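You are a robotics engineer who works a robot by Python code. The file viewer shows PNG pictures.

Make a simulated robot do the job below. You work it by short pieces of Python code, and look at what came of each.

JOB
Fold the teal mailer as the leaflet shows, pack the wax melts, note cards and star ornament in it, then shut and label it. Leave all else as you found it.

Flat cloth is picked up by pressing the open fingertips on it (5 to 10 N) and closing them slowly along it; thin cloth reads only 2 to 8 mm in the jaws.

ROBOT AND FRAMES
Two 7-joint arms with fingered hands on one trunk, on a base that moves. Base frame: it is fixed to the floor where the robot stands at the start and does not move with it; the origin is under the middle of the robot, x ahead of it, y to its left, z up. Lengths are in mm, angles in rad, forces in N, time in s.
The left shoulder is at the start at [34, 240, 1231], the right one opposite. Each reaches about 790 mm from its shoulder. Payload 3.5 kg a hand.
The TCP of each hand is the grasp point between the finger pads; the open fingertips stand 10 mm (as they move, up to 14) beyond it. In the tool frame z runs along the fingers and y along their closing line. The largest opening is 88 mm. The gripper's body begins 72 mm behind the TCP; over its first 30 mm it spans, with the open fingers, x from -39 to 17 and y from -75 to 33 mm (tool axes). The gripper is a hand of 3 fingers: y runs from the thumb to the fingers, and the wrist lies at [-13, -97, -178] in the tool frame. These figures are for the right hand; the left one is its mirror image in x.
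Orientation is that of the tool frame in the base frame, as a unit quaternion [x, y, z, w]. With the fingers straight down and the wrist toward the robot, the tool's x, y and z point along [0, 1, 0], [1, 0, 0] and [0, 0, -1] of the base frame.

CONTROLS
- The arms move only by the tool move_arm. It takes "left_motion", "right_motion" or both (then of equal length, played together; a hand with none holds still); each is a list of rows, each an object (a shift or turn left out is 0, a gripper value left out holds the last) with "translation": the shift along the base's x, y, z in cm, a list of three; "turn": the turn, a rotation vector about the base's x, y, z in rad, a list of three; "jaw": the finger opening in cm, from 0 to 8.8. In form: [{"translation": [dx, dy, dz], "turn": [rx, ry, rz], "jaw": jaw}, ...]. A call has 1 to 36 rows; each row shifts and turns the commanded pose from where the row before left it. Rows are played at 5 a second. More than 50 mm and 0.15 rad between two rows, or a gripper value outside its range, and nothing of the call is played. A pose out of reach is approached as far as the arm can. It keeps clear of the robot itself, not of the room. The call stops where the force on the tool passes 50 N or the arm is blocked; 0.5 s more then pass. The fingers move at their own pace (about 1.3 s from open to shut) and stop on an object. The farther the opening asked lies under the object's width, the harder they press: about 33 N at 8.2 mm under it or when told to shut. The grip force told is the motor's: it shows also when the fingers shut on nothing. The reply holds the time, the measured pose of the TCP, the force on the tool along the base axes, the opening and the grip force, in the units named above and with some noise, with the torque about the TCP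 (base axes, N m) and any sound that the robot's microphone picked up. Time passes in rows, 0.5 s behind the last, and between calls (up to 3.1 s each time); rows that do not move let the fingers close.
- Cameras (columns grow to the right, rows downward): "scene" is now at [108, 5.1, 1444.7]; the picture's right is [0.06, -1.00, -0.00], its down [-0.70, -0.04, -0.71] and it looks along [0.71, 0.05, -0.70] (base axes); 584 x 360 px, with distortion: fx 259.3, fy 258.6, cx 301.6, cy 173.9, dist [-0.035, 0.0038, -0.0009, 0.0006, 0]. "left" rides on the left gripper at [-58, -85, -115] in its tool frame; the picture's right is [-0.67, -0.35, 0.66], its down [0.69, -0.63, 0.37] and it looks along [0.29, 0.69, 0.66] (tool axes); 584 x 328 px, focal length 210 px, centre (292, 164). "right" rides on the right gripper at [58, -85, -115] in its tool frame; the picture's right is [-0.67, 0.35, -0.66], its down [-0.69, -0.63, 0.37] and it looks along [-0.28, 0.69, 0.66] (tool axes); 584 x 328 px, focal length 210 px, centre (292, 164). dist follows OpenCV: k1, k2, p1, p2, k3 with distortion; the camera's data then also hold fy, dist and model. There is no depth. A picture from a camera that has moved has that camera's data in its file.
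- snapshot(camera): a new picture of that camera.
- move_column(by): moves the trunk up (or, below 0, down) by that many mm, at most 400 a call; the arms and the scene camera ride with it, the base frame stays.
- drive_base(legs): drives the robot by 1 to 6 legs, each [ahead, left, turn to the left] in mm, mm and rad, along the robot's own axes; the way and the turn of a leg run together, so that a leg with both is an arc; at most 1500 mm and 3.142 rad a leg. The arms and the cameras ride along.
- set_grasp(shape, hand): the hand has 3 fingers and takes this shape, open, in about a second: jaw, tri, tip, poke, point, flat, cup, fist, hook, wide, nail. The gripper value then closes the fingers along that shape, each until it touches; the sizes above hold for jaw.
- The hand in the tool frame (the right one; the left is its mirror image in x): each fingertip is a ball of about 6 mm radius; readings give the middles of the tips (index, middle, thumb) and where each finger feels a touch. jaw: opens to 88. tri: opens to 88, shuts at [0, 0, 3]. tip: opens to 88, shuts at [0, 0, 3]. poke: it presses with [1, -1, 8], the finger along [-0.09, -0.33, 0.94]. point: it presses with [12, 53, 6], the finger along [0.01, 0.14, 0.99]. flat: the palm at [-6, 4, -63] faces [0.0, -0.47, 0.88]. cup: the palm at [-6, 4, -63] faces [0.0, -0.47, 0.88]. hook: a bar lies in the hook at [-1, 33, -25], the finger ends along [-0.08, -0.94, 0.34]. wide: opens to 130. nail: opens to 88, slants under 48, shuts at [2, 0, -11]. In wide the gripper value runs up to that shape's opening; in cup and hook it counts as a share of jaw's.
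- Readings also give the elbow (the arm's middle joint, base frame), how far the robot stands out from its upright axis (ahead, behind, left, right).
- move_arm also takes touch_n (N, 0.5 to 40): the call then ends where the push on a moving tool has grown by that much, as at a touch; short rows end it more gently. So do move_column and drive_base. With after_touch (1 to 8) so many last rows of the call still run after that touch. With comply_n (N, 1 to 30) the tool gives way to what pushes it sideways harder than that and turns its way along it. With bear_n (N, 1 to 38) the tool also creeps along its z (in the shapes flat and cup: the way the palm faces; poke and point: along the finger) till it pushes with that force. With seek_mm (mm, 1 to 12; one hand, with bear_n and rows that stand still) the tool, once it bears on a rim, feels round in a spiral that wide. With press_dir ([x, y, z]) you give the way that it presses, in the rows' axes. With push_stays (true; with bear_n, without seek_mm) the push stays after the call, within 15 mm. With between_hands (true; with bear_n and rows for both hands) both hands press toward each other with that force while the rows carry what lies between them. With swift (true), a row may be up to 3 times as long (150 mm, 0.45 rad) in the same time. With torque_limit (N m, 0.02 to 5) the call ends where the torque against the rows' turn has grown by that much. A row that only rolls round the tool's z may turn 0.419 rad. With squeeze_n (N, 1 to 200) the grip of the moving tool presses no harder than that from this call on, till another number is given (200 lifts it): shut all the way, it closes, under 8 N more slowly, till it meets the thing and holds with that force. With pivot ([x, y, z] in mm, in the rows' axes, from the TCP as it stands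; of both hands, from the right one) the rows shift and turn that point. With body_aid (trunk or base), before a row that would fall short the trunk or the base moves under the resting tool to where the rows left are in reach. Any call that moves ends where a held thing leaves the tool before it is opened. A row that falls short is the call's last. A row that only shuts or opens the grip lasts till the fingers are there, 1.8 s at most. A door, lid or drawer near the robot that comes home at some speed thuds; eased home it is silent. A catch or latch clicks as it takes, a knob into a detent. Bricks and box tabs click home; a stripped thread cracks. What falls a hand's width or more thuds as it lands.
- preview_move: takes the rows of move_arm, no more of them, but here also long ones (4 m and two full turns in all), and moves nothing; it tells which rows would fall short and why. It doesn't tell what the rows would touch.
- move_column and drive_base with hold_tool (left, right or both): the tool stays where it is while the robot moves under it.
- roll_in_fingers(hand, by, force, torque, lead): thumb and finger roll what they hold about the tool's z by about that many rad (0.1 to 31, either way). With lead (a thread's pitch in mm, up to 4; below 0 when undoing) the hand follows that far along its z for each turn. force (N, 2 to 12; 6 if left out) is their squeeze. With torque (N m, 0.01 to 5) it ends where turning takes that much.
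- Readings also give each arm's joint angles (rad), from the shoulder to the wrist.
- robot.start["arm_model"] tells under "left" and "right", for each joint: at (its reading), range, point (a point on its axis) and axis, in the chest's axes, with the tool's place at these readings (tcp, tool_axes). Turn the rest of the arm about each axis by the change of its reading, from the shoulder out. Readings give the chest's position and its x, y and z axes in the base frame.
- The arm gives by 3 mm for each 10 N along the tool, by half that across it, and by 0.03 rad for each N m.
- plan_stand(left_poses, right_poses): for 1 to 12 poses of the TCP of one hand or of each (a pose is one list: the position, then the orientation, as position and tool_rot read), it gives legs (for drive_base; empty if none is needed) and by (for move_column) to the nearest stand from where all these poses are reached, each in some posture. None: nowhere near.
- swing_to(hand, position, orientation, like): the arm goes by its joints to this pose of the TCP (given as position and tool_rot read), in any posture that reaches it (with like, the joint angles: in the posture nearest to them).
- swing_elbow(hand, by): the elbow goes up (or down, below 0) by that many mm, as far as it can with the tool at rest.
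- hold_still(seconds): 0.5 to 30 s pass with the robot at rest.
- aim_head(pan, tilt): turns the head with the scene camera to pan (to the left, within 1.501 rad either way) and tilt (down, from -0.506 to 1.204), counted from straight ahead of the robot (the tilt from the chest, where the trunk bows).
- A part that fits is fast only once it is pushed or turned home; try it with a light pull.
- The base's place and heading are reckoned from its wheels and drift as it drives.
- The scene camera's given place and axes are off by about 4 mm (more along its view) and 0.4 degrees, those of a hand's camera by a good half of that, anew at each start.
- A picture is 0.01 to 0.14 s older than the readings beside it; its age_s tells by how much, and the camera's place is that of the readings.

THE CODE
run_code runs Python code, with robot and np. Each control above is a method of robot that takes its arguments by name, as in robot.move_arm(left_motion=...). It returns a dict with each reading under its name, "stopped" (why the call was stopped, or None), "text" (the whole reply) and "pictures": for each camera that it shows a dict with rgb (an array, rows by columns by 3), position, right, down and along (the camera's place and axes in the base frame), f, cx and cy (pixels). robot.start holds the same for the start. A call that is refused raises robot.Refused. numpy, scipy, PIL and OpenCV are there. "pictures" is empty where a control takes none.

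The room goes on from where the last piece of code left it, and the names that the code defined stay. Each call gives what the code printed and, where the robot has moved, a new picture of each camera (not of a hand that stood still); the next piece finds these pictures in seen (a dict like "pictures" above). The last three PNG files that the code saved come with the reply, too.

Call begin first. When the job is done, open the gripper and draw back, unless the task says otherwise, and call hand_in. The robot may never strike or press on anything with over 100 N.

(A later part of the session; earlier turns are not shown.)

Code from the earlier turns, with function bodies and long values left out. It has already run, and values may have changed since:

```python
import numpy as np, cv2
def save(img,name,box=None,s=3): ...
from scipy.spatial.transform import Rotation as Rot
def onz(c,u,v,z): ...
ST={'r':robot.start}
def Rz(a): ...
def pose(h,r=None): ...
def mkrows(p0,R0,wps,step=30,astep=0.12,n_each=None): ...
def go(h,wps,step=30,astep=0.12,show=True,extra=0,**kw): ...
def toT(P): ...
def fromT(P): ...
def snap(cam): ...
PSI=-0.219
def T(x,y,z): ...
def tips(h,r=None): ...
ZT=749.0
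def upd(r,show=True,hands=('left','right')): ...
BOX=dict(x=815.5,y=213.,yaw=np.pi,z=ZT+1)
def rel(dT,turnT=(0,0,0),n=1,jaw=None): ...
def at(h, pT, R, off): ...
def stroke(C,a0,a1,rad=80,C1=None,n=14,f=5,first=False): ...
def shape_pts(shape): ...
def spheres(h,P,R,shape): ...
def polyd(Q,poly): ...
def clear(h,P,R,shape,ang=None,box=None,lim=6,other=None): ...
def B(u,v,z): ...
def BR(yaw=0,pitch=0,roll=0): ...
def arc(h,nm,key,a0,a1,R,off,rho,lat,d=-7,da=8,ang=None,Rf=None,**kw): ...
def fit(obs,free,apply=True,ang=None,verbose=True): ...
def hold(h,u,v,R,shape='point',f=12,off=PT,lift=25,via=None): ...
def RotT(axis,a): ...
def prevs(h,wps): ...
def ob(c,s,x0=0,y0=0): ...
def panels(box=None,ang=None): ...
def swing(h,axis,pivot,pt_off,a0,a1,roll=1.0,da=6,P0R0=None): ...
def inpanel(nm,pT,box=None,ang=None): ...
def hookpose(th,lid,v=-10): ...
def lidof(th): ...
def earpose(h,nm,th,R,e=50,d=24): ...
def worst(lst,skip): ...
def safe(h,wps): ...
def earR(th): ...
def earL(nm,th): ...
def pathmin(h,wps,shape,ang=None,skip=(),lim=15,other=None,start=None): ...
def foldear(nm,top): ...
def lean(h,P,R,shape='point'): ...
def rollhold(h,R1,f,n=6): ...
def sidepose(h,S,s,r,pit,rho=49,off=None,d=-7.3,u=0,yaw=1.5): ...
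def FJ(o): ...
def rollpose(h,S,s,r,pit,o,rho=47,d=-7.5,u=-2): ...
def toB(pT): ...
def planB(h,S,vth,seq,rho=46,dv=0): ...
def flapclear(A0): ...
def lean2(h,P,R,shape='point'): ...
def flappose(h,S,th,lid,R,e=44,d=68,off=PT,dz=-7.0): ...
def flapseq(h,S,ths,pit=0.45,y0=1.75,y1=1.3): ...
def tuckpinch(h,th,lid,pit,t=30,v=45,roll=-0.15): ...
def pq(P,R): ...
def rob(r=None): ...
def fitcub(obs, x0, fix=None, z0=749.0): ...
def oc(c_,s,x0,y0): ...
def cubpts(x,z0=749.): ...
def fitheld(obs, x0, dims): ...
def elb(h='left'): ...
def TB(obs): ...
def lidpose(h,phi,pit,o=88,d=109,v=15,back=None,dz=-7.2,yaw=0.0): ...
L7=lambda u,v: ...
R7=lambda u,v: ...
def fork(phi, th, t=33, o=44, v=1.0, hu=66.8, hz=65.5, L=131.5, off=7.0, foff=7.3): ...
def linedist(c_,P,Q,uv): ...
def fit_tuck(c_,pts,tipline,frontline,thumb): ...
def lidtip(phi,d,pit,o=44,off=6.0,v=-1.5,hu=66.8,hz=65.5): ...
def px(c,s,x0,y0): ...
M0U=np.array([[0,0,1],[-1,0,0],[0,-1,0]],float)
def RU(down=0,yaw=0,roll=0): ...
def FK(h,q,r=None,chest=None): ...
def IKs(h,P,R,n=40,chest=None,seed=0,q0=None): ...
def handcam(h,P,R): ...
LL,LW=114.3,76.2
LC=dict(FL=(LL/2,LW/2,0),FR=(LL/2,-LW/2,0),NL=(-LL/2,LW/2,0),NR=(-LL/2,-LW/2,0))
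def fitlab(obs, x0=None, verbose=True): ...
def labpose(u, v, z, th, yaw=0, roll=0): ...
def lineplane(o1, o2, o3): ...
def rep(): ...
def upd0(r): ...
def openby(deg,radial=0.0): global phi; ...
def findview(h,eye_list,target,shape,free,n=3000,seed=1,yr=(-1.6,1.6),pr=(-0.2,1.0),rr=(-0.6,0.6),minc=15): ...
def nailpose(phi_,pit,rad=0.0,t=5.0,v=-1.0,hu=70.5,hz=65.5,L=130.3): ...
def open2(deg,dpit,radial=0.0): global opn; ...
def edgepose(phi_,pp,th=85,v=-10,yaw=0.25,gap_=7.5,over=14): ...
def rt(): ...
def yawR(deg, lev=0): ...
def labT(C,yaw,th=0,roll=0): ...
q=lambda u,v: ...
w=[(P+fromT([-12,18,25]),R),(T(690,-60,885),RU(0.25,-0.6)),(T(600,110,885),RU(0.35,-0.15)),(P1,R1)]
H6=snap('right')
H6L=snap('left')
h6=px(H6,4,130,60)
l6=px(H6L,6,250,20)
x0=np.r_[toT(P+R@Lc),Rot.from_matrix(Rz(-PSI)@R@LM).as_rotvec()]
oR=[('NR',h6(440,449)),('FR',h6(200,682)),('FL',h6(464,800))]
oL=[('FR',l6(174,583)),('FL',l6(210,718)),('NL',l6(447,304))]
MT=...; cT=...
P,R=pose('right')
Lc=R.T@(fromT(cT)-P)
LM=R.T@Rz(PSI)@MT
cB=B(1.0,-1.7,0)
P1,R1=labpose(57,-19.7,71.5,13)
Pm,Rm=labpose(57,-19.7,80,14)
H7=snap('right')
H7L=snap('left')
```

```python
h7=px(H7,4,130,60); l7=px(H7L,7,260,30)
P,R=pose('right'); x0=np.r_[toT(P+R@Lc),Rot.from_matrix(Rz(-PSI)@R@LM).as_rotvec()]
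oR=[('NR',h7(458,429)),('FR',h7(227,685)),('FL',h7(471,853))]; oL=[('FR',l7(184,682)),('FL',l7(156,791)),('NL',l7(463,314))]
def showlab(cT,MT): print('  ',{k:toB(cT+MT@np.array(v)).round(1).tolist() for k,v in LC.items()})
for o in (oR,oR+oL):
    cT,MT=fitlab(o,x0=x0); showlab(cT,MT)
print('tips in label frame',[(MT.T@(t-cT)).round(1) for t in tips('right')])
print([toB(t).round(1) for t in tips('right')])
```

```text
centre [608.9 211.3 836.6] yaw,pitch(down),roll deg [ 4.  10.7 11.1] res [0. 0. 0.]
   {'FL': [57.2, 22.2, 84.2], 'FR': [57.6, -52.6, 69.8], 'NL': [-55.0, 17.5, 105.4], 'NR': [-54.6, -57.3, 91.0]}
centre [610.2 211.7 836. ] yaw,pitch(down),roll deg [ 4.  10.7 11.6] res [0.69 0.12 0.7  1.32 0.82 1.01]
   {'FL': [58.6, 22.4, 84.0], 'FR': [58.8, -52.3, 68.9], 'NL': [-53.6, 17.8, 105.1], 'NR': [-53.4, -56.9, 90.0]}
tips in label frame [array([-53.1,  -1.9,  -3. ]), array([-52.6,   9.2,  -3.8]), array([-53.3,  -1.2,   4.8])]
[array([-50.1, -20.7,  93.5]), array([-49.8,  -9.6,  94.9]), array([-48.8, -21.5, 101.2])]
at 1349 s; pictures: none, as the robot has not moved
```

```python
P,R=pose('right'); Lc=R.T@(fromT(cT)-P); LM=R.T@Rz(PSI)@MT
P1,R1=labpose(57.5,-19.7,73,11.5,roll=1)
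print(Rot.from_matrix(Rz(-PSI-BOX['yaw'])@R1@M0U.T).as_euler('ZYX',degrees=True).round(1),[toB(toT(P1+R1@np.array(t))).round(1) for t in ST['r']['right_fingertips']],clear('right',P1,R1,('jaw',0),lim=12))
safe('right',[(P1,R1)]); go('right',[(P1,R1)],step=3,astep=0.025,extra=4); print(ST['r']['right_fingertips'])
H8=snap('right'); H8L=snap('left')
save(H8['rgb'],'o.png',(130,60,430,328),4); save(H8L['rgb'],'o1.png',(260,30,420,190),7)
```

```text
[-7.7 22.  -2.9] [array([-51.2, -21.5,  92. ]), array([-50.8, -10.4,  91.3]), array([-49.8, -20.9,  99.7])] [('front', 'mid2', 10.5), ('front', 'mid3', 11.4), ('lid', 'mid2', 10.0), ('lid', 'mid3', 10.0), ('tuck', 'mid2', 10.0), ('tuck', 'mid3', 10.0)]
  > stops so far: 1
t=1351.1
 right: T=[554.7 208.9 845.8] F=[-0.3 -0.4  0.6] gap=2.4 gf=14.9 elbow=[ 536.   27. 1162.]
  > left_mean force: [-0.32, -0.02, 0.11]
  > right_mean force: [0.23, 0.07, 0.08]
  > right_touch: [[1.9, -0.6, 2.2], [-8.6, 2.1, 2.0], [-1.6, -0.3, 1.9]]
  > stops so far: 1
[[2.0, 3.0, 2.3], [-8.8, 5.3, 2.6], [-0.6, -4.4, 1.1]]
at 1351 s; pictures: scene, right, o.png, o1.png
```

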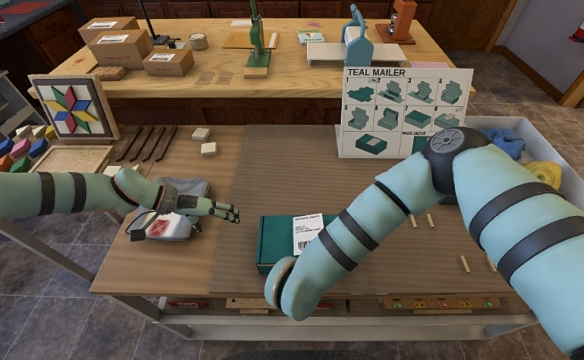

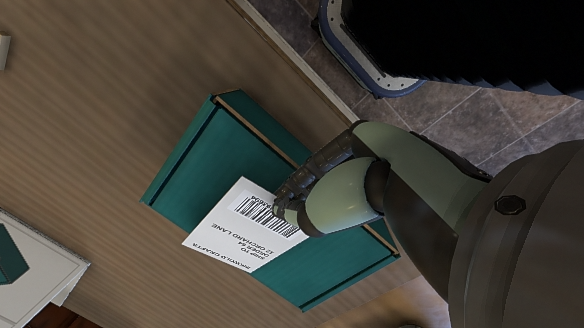

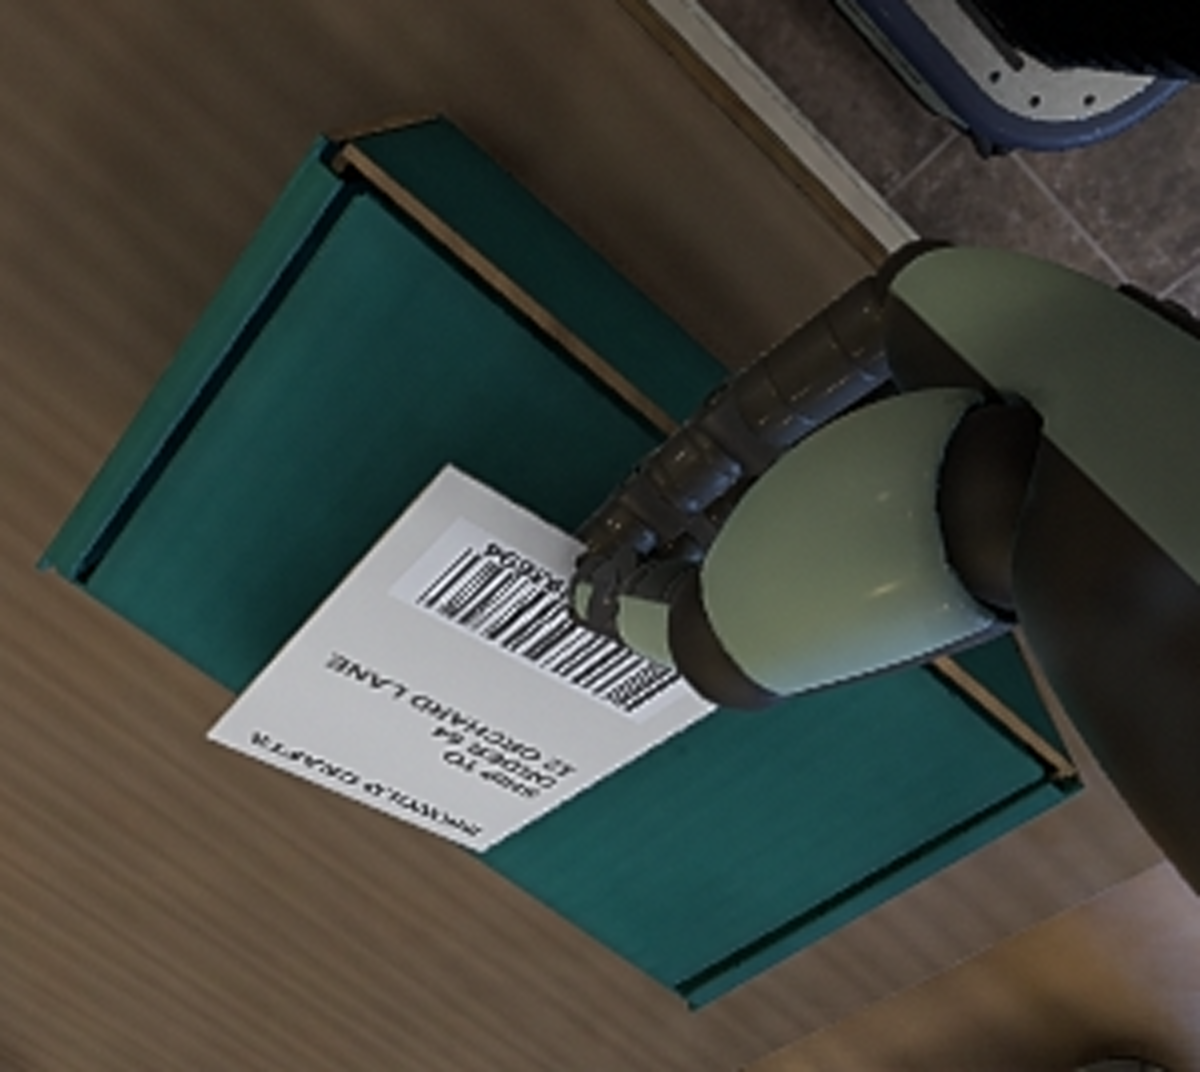

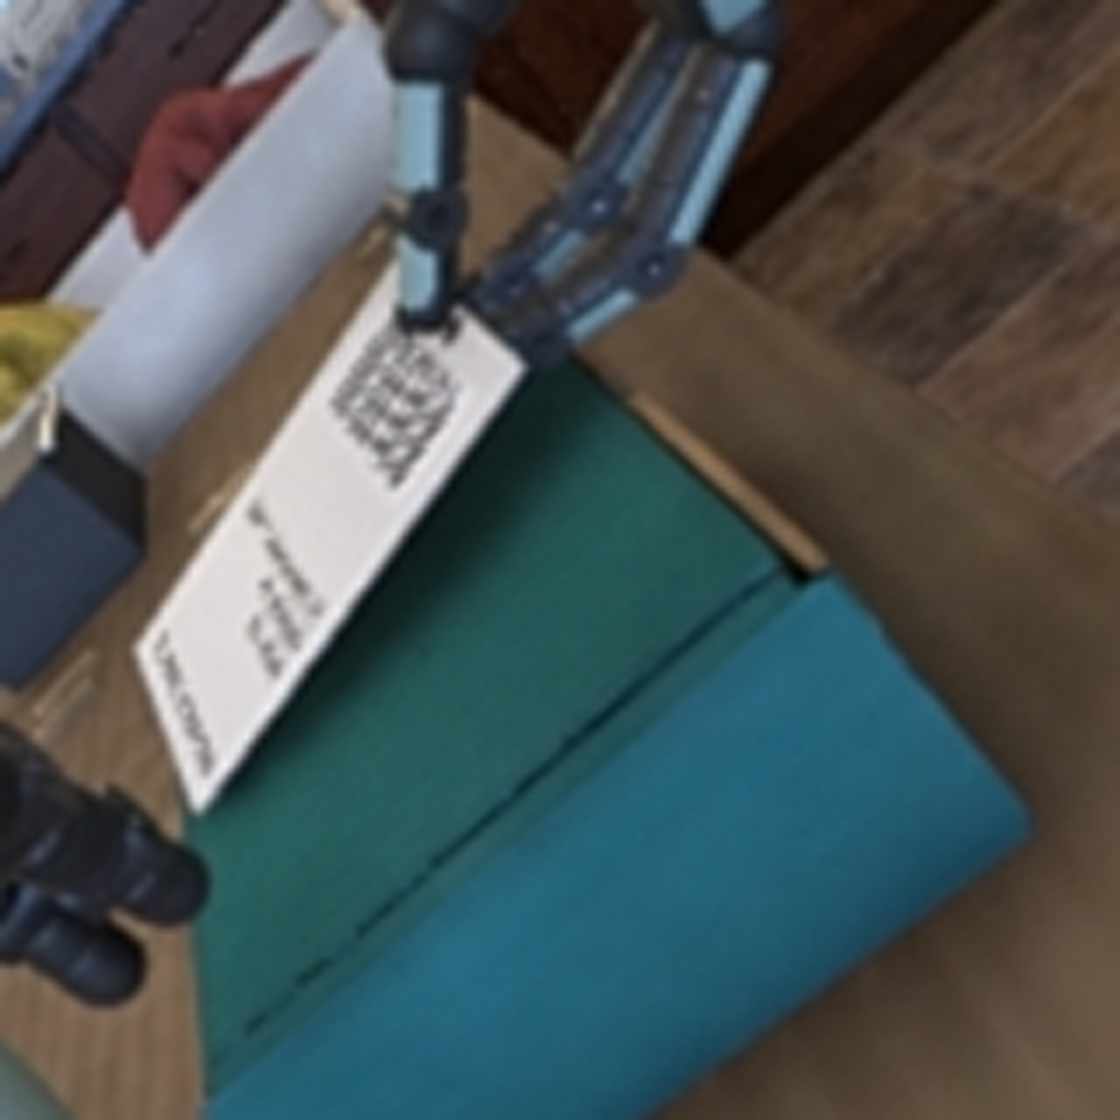

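```python
h8=px(H8,4,130,60); l8=px(H8L,7,260,30)
P,R=pose('right'); x0=np.r_[toT(P+R@Lc),Rot.from_matrix(Rz(-PSI)@R@LM).as_rotvec()]
oR=[('NR',h8(448,463)),('FR',h8(206,738)),('FL',h8(482,854))]; oL=[('FR',l8(133,650)),('FL',l8(200,814)),('NL',l8(528,367))]
for o in (oR,oR+oL):
    cT,MT=fitlab(o,x0=x0); showlab(cT,MT)
print('tips in label frame',[(MT.T@(t-cT)).round(1) for t in tips('right')])
print([toB(t).round(1) for t in tips('right')])
cs=np.array([toB(toT(onz(*h8(*p),ZT+66.7))) for p in [(322,135),(37,567),(692,1011),(1082,785)]]); print(cs.round(1).tolist(),cs.mean(0).round(1))
```

```text
centre [608.2 212.6 838.4] yaw,pitch(down),roll deg [ 2.8  9.  -9.8] res [0. 0. 0.]
   {'FL': [55.4, 22.3, 74.1], 'FR': [58.9, -52.7, 87.0], 'NL': [-57.5, 20.2, 91.9], 'NR': [-54.0, -54.9, 104.8]}
centre [610.1 212.9 836.7] yaw,pitch(down),roll deg [ 2.9  8.5 -9.7] res [0.39 0.3  0.48 1.13 0.42 0.7 ]
   {'FL': [57.4, 22.7, 73.0], 'FR': [60.8, -52.3, 85.7], 'NL': [-55.7, 20.4, 89.8], 'NR': [-52.2, -54.7, 102.5]}
tips in label frame [array([-55.1,  -3.1,  -3.2]), array([-53.8,   7.9,  -4. ]), array([-54.1,  -1.6,   4.6])]
[array([-52.2, -20.7,  93.3]), array([-51.5, -10. ,  90.5]), array([-50.2, -17.9, 100.4])]
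[[-67.8, -110.0, 66.7], [69.4, -110.1, 66.7], [69.7, 110.4, 66.7], [-68.1, 109.3, 66.7]] [ 0.8 -0.1 66.7]
at 1351 s; pictures: none, as the robot has not moved
```

```python
P,R=pose('right'); Lc=R.T@(fromT(cT)-P); LM=R.T@Rz(PSI)@MT
P1,R1=labpose(57,-19.7,68,12,roll=-6)
print(Rot.from_matrix(Rz(-PSI-BOX['yaw'])@R1@M0U.T).as_euler('ZYX',degrees=True).round(1),[toB(toT(P1+R1@np.array(t))).round(1) for t in ST['r']['right_fingertips']],clear('right',P1,R1,('jaw',0),lim=12))
safe('right',[(P1,R1)])
rows=[{}]*5+mkrows(P,R,[(P1,R1)],n_each=[10])+[{}]*4
r=upd(robot.move_arm(right_motion=rows,squeeze_n=3),True,('right',)); print(ST['r']['right_fingertips'])
H9=snap('right'); H9L=snap('left')
save(H9['rgb'],'o.png',(130,60,430,328),4); save(H9L['rgb'],'o1.png',(260,30,420,190),7)
```

```text
[-8.5 26.   0.2] [array([-53.4, -23.1,  88.6]), array([-52.5, -12.3,  86.4]), array([-50.8, -20.9,  95.7])] [('front', 'mid2', 7.7), ('front', 'mid3', 7.7), ('lid', 'mid2', 6.7), ('lid', 'mid3', 6.7), ('tuck', 'mid2', 6.7), ('tuck', 'mid3', 6.7)]
t=1355.0
 right: T=[555.1 206.2 840.3] F=[ 0.1  0.5 -0.3] gap=1.5 gf=2.7 elbow=[ 535.   10. 1161.]
  > left_mean force: [-0.31, -0.04, 0.07]
  > right_mean force: [0.16, 0.14, 0.11]
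  > right_touch: [[3.7, -0.4, 1.7], [-8.7, 0.9, 1.1], [0.6, -0.2, 3.6]]
  > stops so far: 1
[[5.6, 5.0, 2.7], [-8.8, 5.3, 2.6], [0.2, -6.5, 1.8]]
at 1355 s; pictures: scene, right, o.png, o1.png
```

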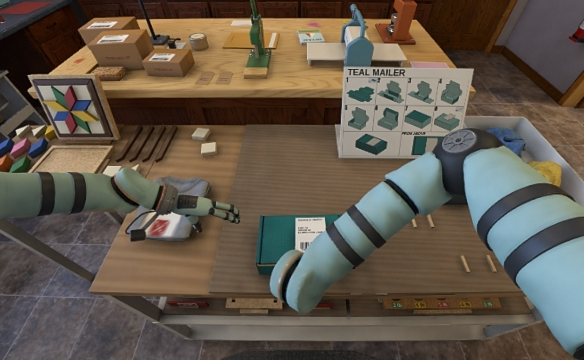

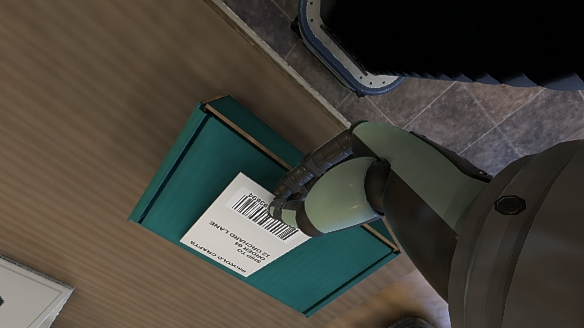

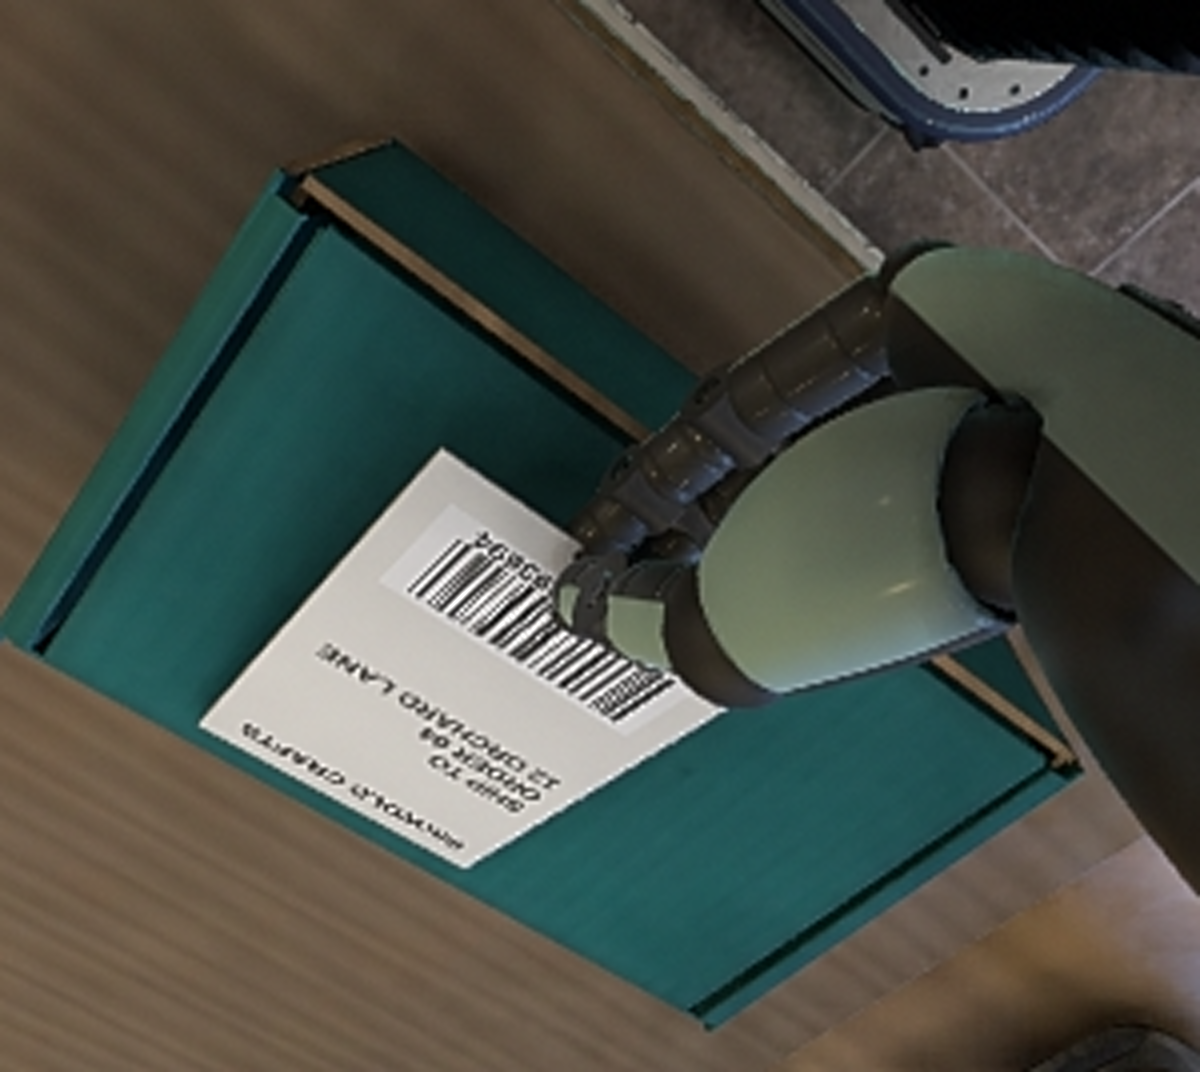

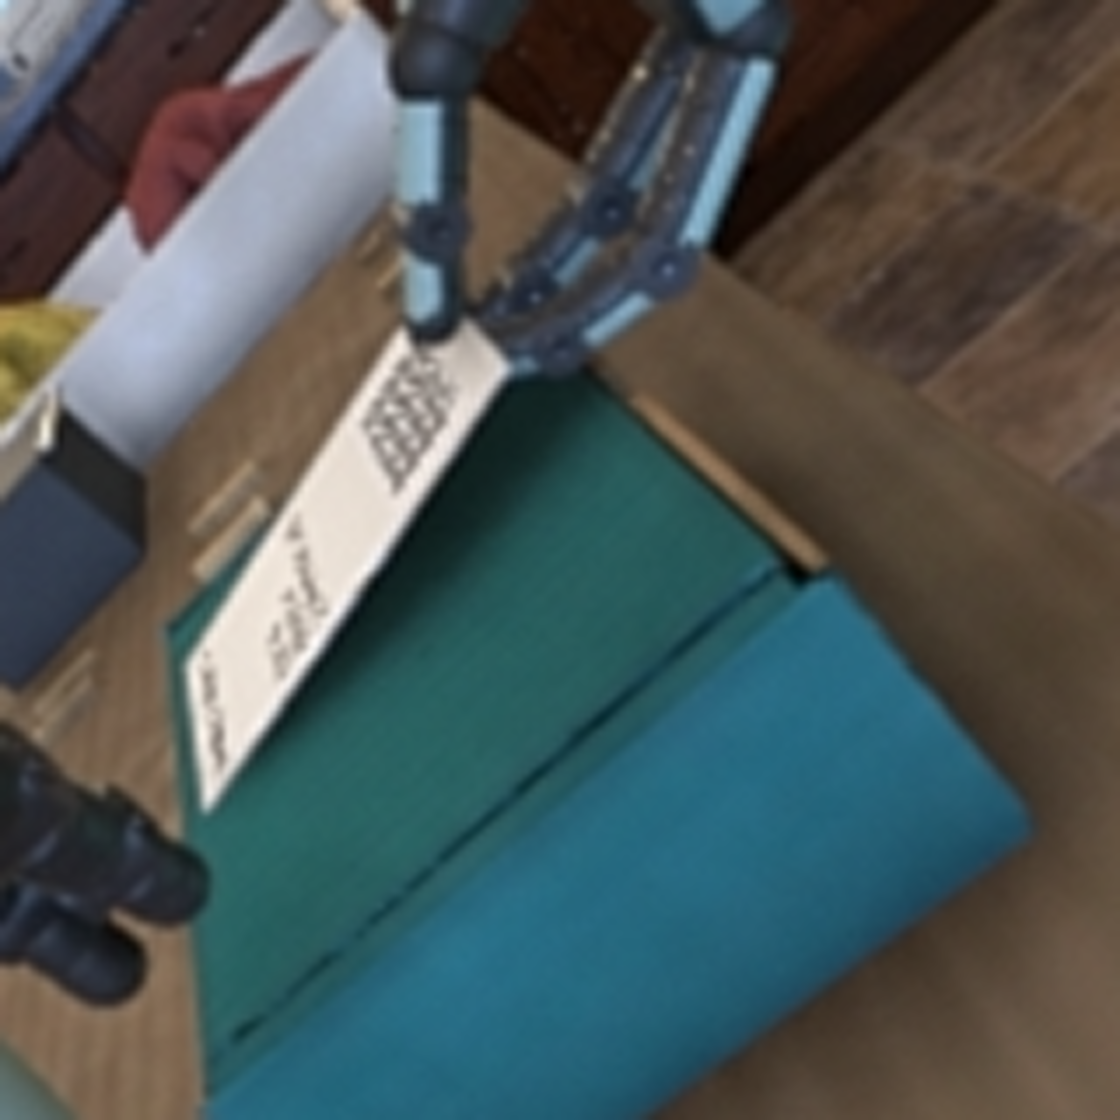

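```python
h9=px(H9,4,130,60); l9=px(H9L,7,260,30)
P,R=pose('right'); x0=np.r_[toT(P+R@Lc),Rot.from_matrix(Rz(-PSI)@R@LM).as_rotvec()]
oR=[('NR',h9(443,446)),('FR',h9(198,724)),('FL',h9(468,869))]; oL=[('FR',l9(183,655)),('FL',l9(207,814)),('NL',l9(511,366))]
for o in (oR,oR+oL):
    cT,MT=fitlab(o,x0=x0); showlab(cT,MT)
print('tips in label frame',[(MT.T@(t-cT)).round(1) for t in tips('right')])
print([toB(t).round(1) for t in tips('right')])
onl=lambda o,z=66.7: toB(toT(onz(*o,ZT+z)))[:2].round(1).tolist()
print('walls',[onl(h9(*p)) for p in [(279,169),(709,1029),(1083,768)]],'lid',[onl(h9(*p)) for p in [(325,223),(46,655),(690,1012),(1047,765)]],'label far',[onl(h9(*p)) for p in [(198,724),(468,869)]])
```

```text
centre [605.3 206.1 832.1] yaw,pitch(down),roll deg [ 0.8 12.5 -1.3] res [0. 0. 0.]
   {'FL': [53.8, 14.5, 69.9], 'FR': [53.0, -61.6, 71.5], 'NL': [-57.7, 16.3, 94.7], 'NR': [-58.5, -59.9, 96.3]}
centre [608.6 206.7 829.1] yaw,pitch(down),roll deg [ 0.7 11.5 -0.9] res [0.7  0.51 1.34 2.23 1.28 1.46]
   {'FL': [57.4, 14.9, 68.1], 'FR': [56.4, -61.2, 69.3], 'NL': [-54.6, 16.8, 90.8], 'NR': [-55.6, -59.4, 92.1]}
tips in label frame [array([-54.1,  -5.3,  -5.4]), array([-52.4,   9. ,  -5. ]), array([-51.5,  -0.7,   6.2])]
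[array([-53.2, -26.7,  85.6]), array([-51.3, -12.4,  85.4]), array([-48.3, -22. ,  96.4])]
walls [[-68.3, -109.9], [67.1, 108.1], [-68.9, 107.6]] lid [[-65.2, -98.8], [63.2, -98.2], [64.7, 98.8], [-64.0, 100.5]] label far [[59.0, -61.4], [57.7, 16.3]]
at 1355 s; pictures: none, as the robot has not moved
```

```python
for o_ in (8,24,44): print(o_,[np.array(x).round(0).tolist() for x in shape_pts(('jaw',o_))[:2]])
P,R=pose('right'); cc=fromT(cT)
Rt=Rz(np.radians(0.8)); P1=cc+Rt@(P-cc)+fromT([0.3,2.2,0]); R1=Rt@R
r=upd(robot.move_arm(right_motion=mkrows(P,R,[(P1,R1)],n_each=[4])+[{}]*2),False)
P,R=pose('right'); print([toB(t).round(1) for t in tips('right')])
yv=R[:,1]
rows=[{'translation':list((-yv*(9/2+6-5.2)+fromT([0.5,0,0]))/10),'jaw':0.9}]+[{}]*5
r=upd(robot.move_arm(right_motion=rows),True,('right',)); print(ST['r']['right_fingertips']); print([toB(t).round(1) for t in tips('right')])
H10=snap('right'); H10L=snap('left')
save(H10['rgb'],'o.png',(130,60,430,328),4); save(H10L['rgb'],'o1.png',(260,30,420,190),7)
```

```text
8 [[[5.0, 24.0, -70.0], [5.0, 14.0, -31.0], [5.0, 11.0, -10.0], [5.0, 10.0, 3.0]], [[-12.0, 26.0, -68.0], [-10.0, 30.0, -28.0], [-9.0, 20.0, -8.0], [-9.0, 10.0, 3.0]]]
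24 [[[5.0, 24.0, -70.0], [5.0, 19.0, -32.0], [5.0, 18.0, -11.0], [5.0, 18.0, 3.0]], [[-12.0, 26.0, -68.0], [-10.0, 35.0, -30.0], [-9.0, 27.0, -9.0], [-9.0, 18.0, 3.0]]]
44 [[[5.0, 24.0, -70.0], [5.0, 25.0, -32.0], [5.0, 26.0, -11.0], [5.0, 28.0, 2.0]], [[-12.0, 26.0, -68.0], [-10.0, 40.0, -32.0], [-9.0, 36.0, -10.0], [-9.0, 28.0, 3.0]]]
  > stops so far: 1
[array([-53.8, -25. ,  86.4]), array([-52.4, -10.4,  84.2]), array([-48.9, -20.2,  97.2])]
t=1357.8
 right: T=[557.2 207.1 844.6] F=[ 0.5  0.7 -0.1] gap=9.8 gf=0.1 elbow=[ 539.    7. 1165.]
  > left_mean force: [0.01, 0.12, 0.05]
  > right_mean force: [0.11, -0.34, -0.11]
  > stops so far: 1
[[5.0, 9.9, 3.1], [-9.3, 9.8, 3.4], [-0.6, -10.4, 1.9]]
[array([-52.6, -25. ,  85.3]), array([-50.4, -10.9,  85.3]), array([-44.2, -20.5, 104.1])]
at 1358 s; pictures: scene, right, o.png, o1.png
```

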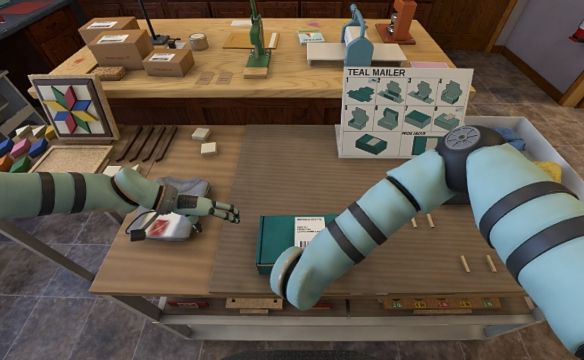

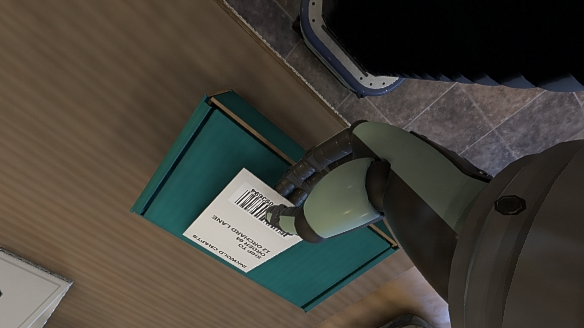

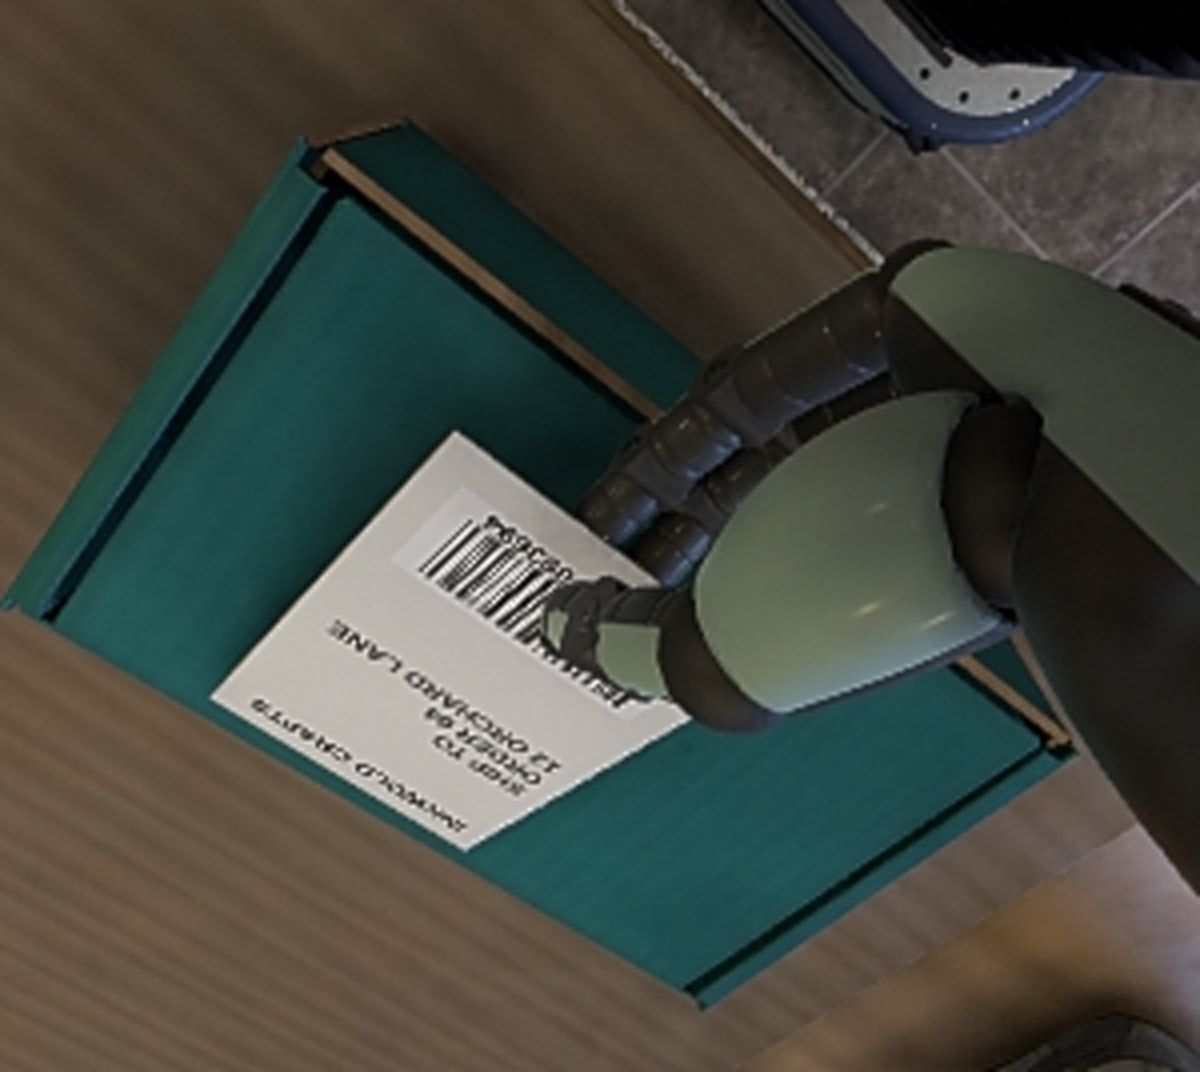

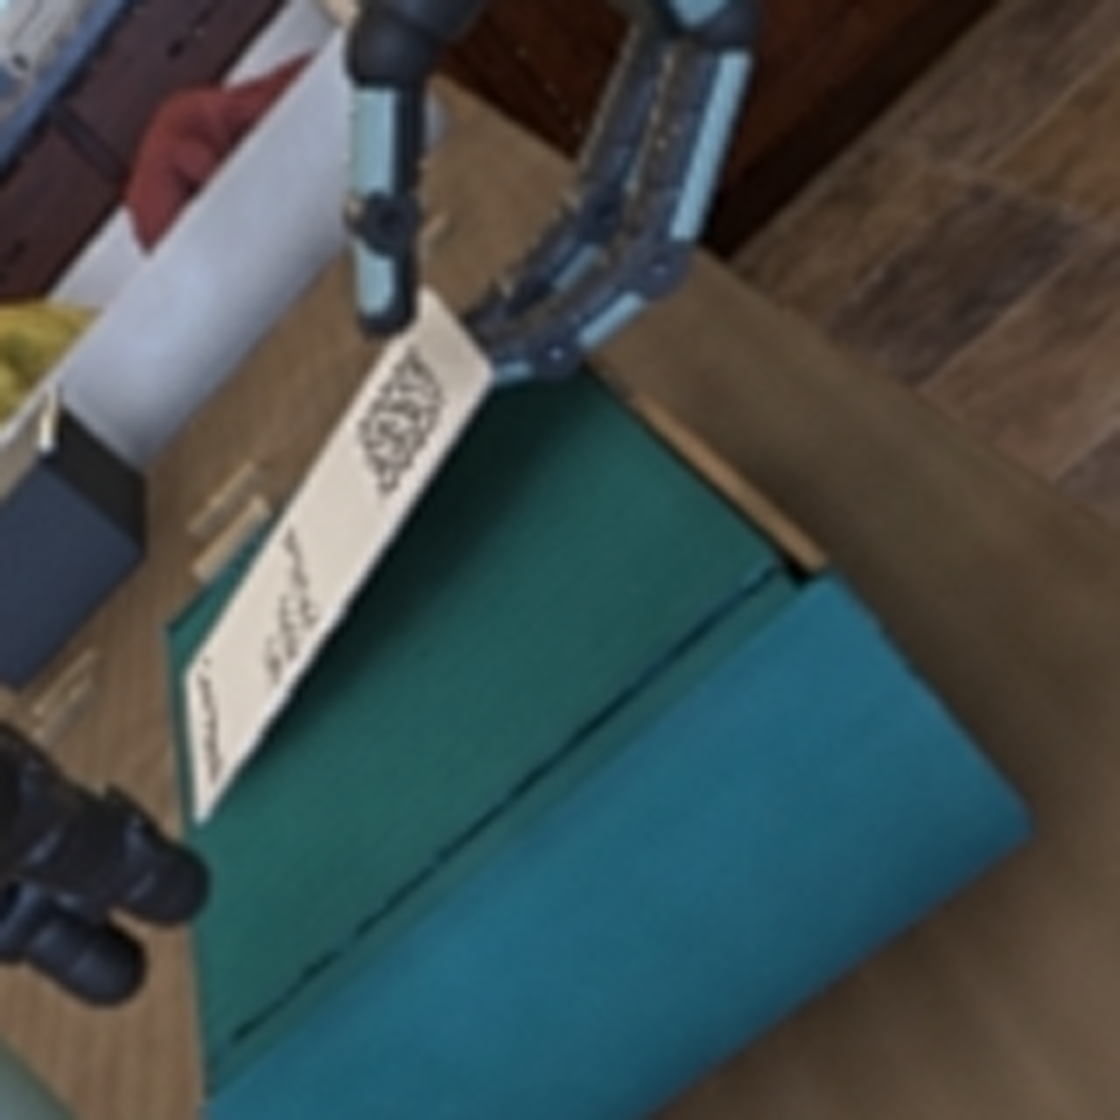

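```python
def meas(Hr,Hl,r4,l7_,x0=None):
    global cT,MT
    hr=px(Hr,4,130,60); hl=px(Hl,7,260,30)
    x0=np.r_[cT,Rot.from_matrix(MT).as_rotvec()]
    oR=[(k,hr(*v)) for k,v in r4.items()]; oL=[(k,hl(*v)) for k,v in l7_.items()]
    cT,MT=fitlab(oR+oL,x0=x0); showlab(cT,MT)
    print('far on lid: right cam',[onl(hr(*r4[k])) for k in ('FR','FL') if k in r4],'left cam',[onl(hl(*l7_[k])) for k in ('FR','FL') if k in l7_])
    print('tips in label frame',[(MT.T@(t-cT)).round(1) for t in tips('right')])
meas(H10,H10L,dict(NR=(456,430),FR=(210,697),FL=(470,852)),dict(FR=(185,668),FL=(201,824),NL=(496,374),NR=(424,285)))
h10=px(H10,4,130,60)
print('walls',[onl(h10(*p)) for p in [(303,138),(1,607),(703,1010),(1074,752)]])
print('prev left cam',[onl(l9(*p)) for p in [(183,655),(207,814)]])
P,R=pose('right'); print(Rot.from_matrix(Rz(-PSI-BOX['yaw'])@R@M0U.T).as_euler('ZYX',degrees=True).round(1))
```

```text
centre [611.1 208.  829.2] yaw,pitch(down),roll deg [ 0.8 12.7  0.2] res [1.39 0.76 1.52 1.85 1.25 1.37 2.04]
   {'FL': [59.8, 16.4, 67.8], 'FR': [58.7, -59.8, 67.5], 'NL': [-51.7, 18.0, 92.9], 'NR': [-52.8, -58.2, 92.6]}
far on lid: right cam [[58.8, -60.3], [59.9, 18.1]] left cam [[63.3, -73.0], [62.8, 14.2]]
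tips in label frame [array([-55.8,  -4.9,  -7.3]), array([-53.9,   9.3,  -7. ]), array([-51.8,  -0.2,  12.8])]
walls [[-69.1, -110.1], [67.5, -110.2], [67.6, 108.2], [-68.2, 107.0]]
prev left cam [[63.5, -82.3], [60.6, 12.5]]
[-7.4 25.9  0. ]
at 1358 s; pictures: none, as the robot has not moved
```

```python
TI=np.array([5.0,10.0,3.1])
def tippose(pT,pit,yaw=-7.4,roll=0.0):
    R=Rz(PSI+BOX['yaw'])@Rot.from_euler('ZYX',[yaw,pit,roll],degrees=True).as_matrix()@M0U
    return T(*pT)-R@TI,R
P,R=pose('right'); t0=toB(toT(P+R@TI)); print(t0.round(1))
W=[]
for f_ in np.linspace(0,1,9)[1:]:
    W.append(tippose(B(t0[0]-4.0*f_,t0[1],t0[2]+(74.0-t0[2])*f_),25.9+(47-25.9)*f_))
for w_ in W[1::2]: print([toB(toT(w_[0]+w_[1]@np.array(t))).round(1) for t in ST['r']['right_fingertips']],clear('right',*w_,('jaw',9),lim=2.5))
safe('right',W)
rows=mkrows(P,R,W[:4],n_each=[3]*4)+[{}]*3
r=upd(robot.move_arm(right_motion=rows),True,('right',)); print([toB(t).round(1) for t in tips('right')])
H11=snap('right'); H11L=snap('left')
save(H11['rgb'],'o.png',(130,60,430,328),4); save(H11L['rgb'],'o1.png',(260,30,420,190),7)
```

```text
[-52.7 -25.   85.2]
[array([-53.6, -25. ,  82.5]), array([-51.5, -10.9,  82.5]), array([-43.5, -20.7, 100.5])] []
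[array([-54.6, -25. ,  79.7]), array([-52.5, -10.9,  79.6]), array([-42.9, -20.9,  96.7])] []
[array([-55.6, -25. ,  76.9]), array([-53.5, -10.9,  76.8]), array([-42.4, -21.1,  92.8])] []
[array([-56.6, -25. ,  74.1]), array([-54.5, -10.9,  73.9]), array([-41.9, -21.3,  88.8])] [('front', 'mid2', 2.5), ('front', 'mid3', 2.5), ('lid', 'idx3', 1.3), ('lid', 'mid3', 1.2)]
t=1360.9
 right: T=[557.4 206.5 840.1] F=[0.8 0.6 0.1] gap=9.8 gf=0.0 elbow=[ 537.  -15. 1167.]
  > left_mean force: [-0.15, 0.53, -0.02]
  > right_mean force: [-0.29, 0.25, 0.15]
  > stops so far: 1
[array([-54.2, -25.3,  81.3]), array([-52. , -11.2,  81.2]), array([-41.7, -22.3,  98.9])]
at 1361 s; pictures: scene, right, o.png, o1.png
```

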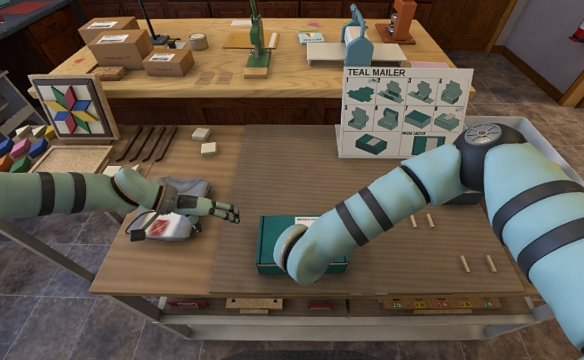

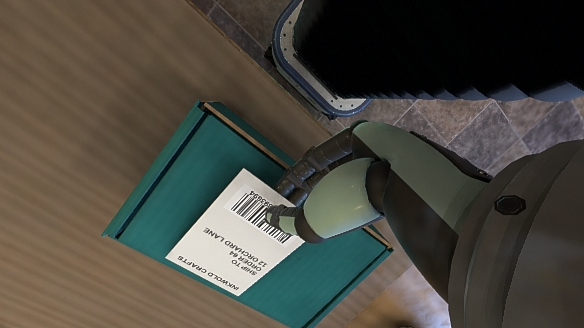

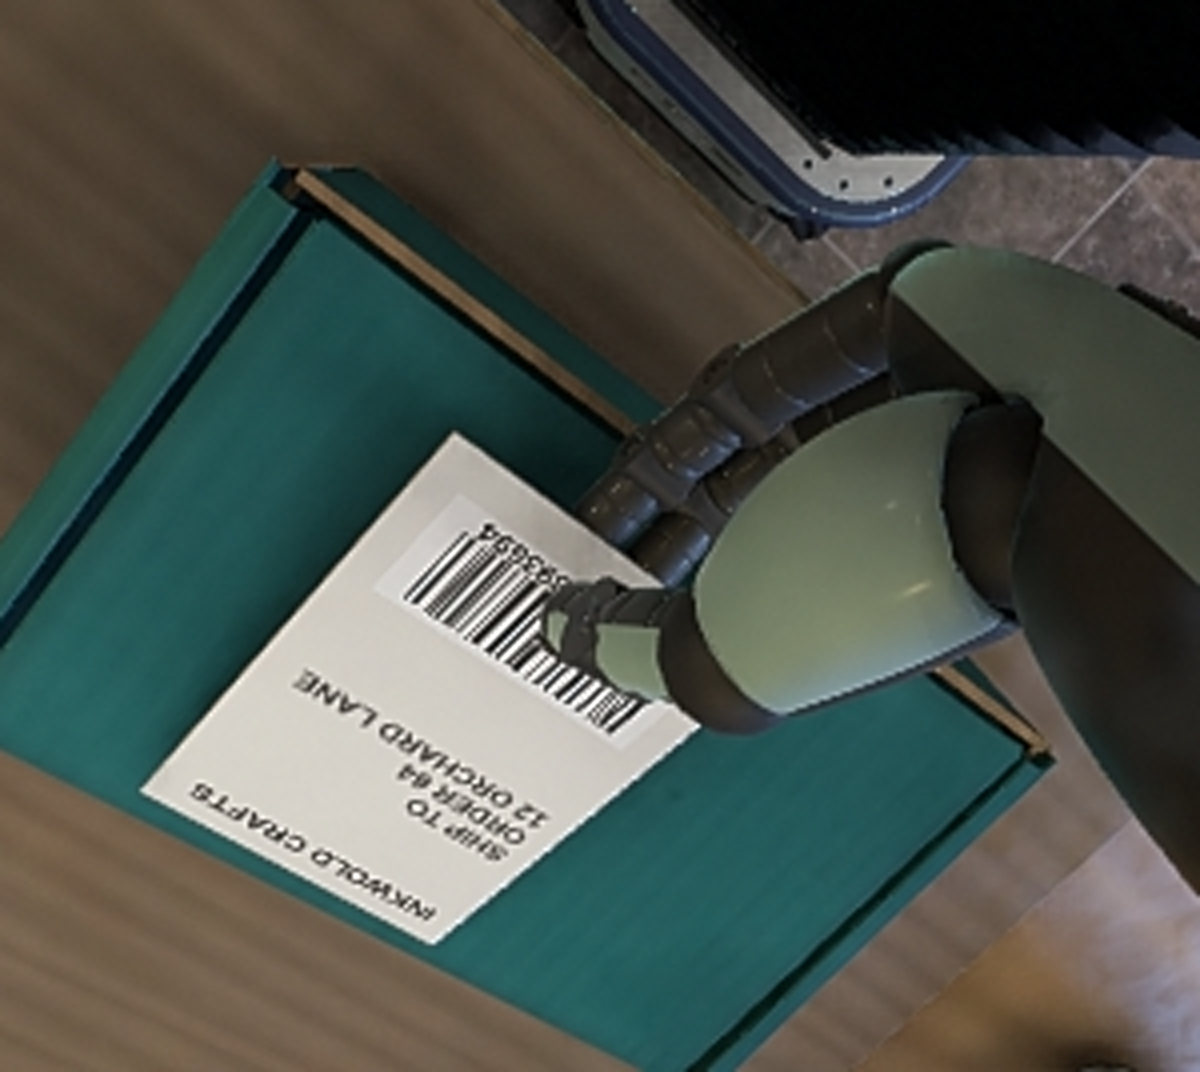

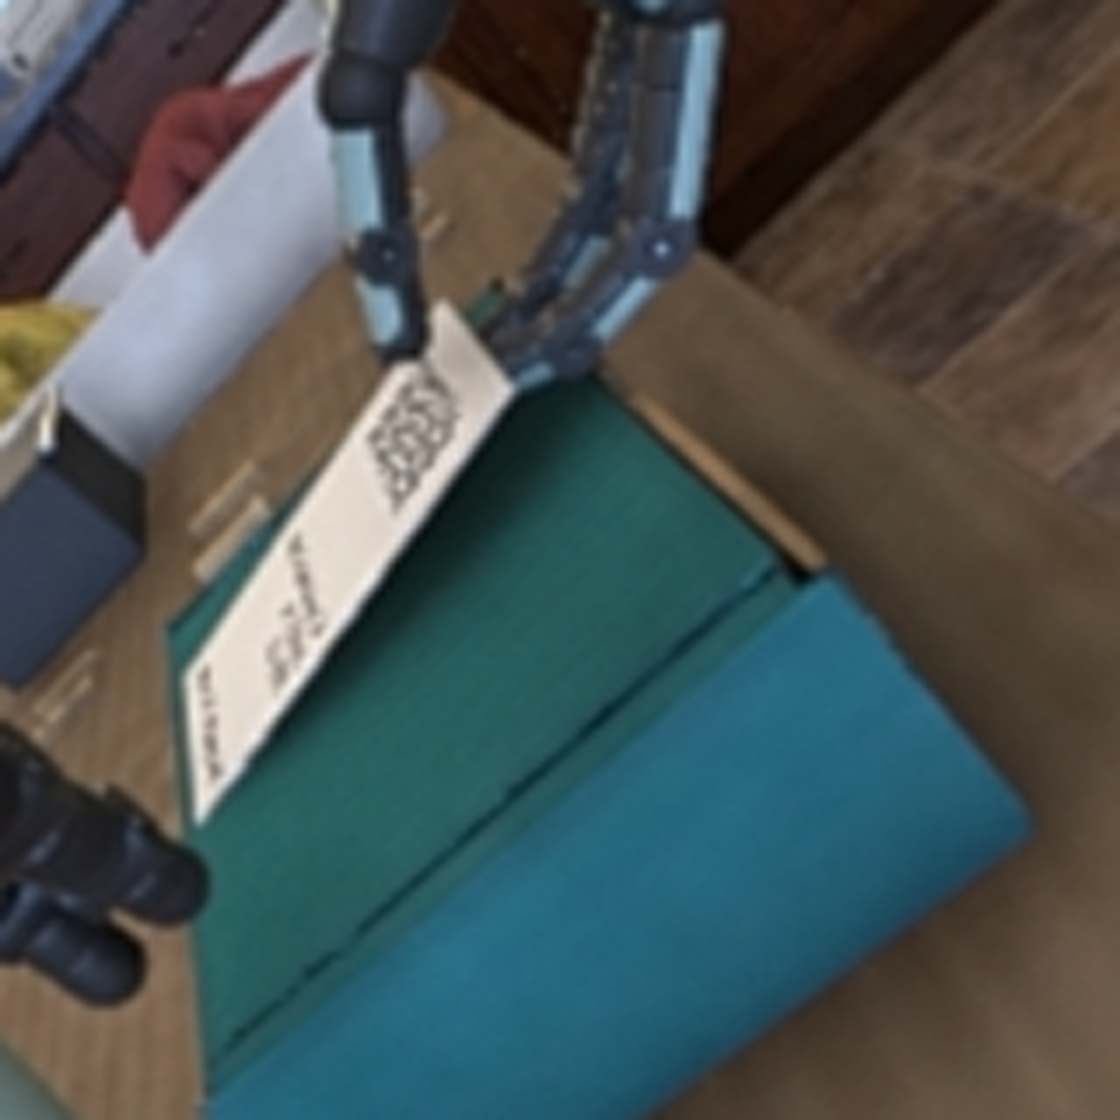

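```python
P,R=pose('right'); print(Rot.from_matrix(Rz(-PSI-BOX['yaw'])@R@M0U.T).as_euler('ZYX',degrees=True).round(1))
rows=mkrows(P,R,W[4:],n_each=[3]*4)+[{}]*4
r=upd(robot.move_arm(right_motion=rows),True,('right',)); print([toB(t).round(1) for t in tips('right')])
H12=snap('right'); H12L=snap('left')
save(H12['rgb'],'o.png',(130,60,430,328),4); save(H12L['rgb'],'o1.png',(260,30,420,190),7)
```

```text
[-7.4 36.2  0.3]
t=1364.3
 right: T=[556.5 208.3 832.7] F=[-0.3  0.4  0.3] gap=9.8 gf=0.1 elbow=[ 537.  -25. 1162.]
  > left_mean force: [0.24, 0.12, 0.01]
  > right_mean force: [0.15, 0.29, 0.79]
  > right_touch: [-, [-8.4, 21.1, 3.4], -]
  > stops so far: 1
[array([-56.9, -23.4,  74.7]), array([-54.7,  -9.2,  74.5]), array([-41.2, -20.7,  89.7])]
at 1364 s; pictures: scene, right, o.png, o1.png
```

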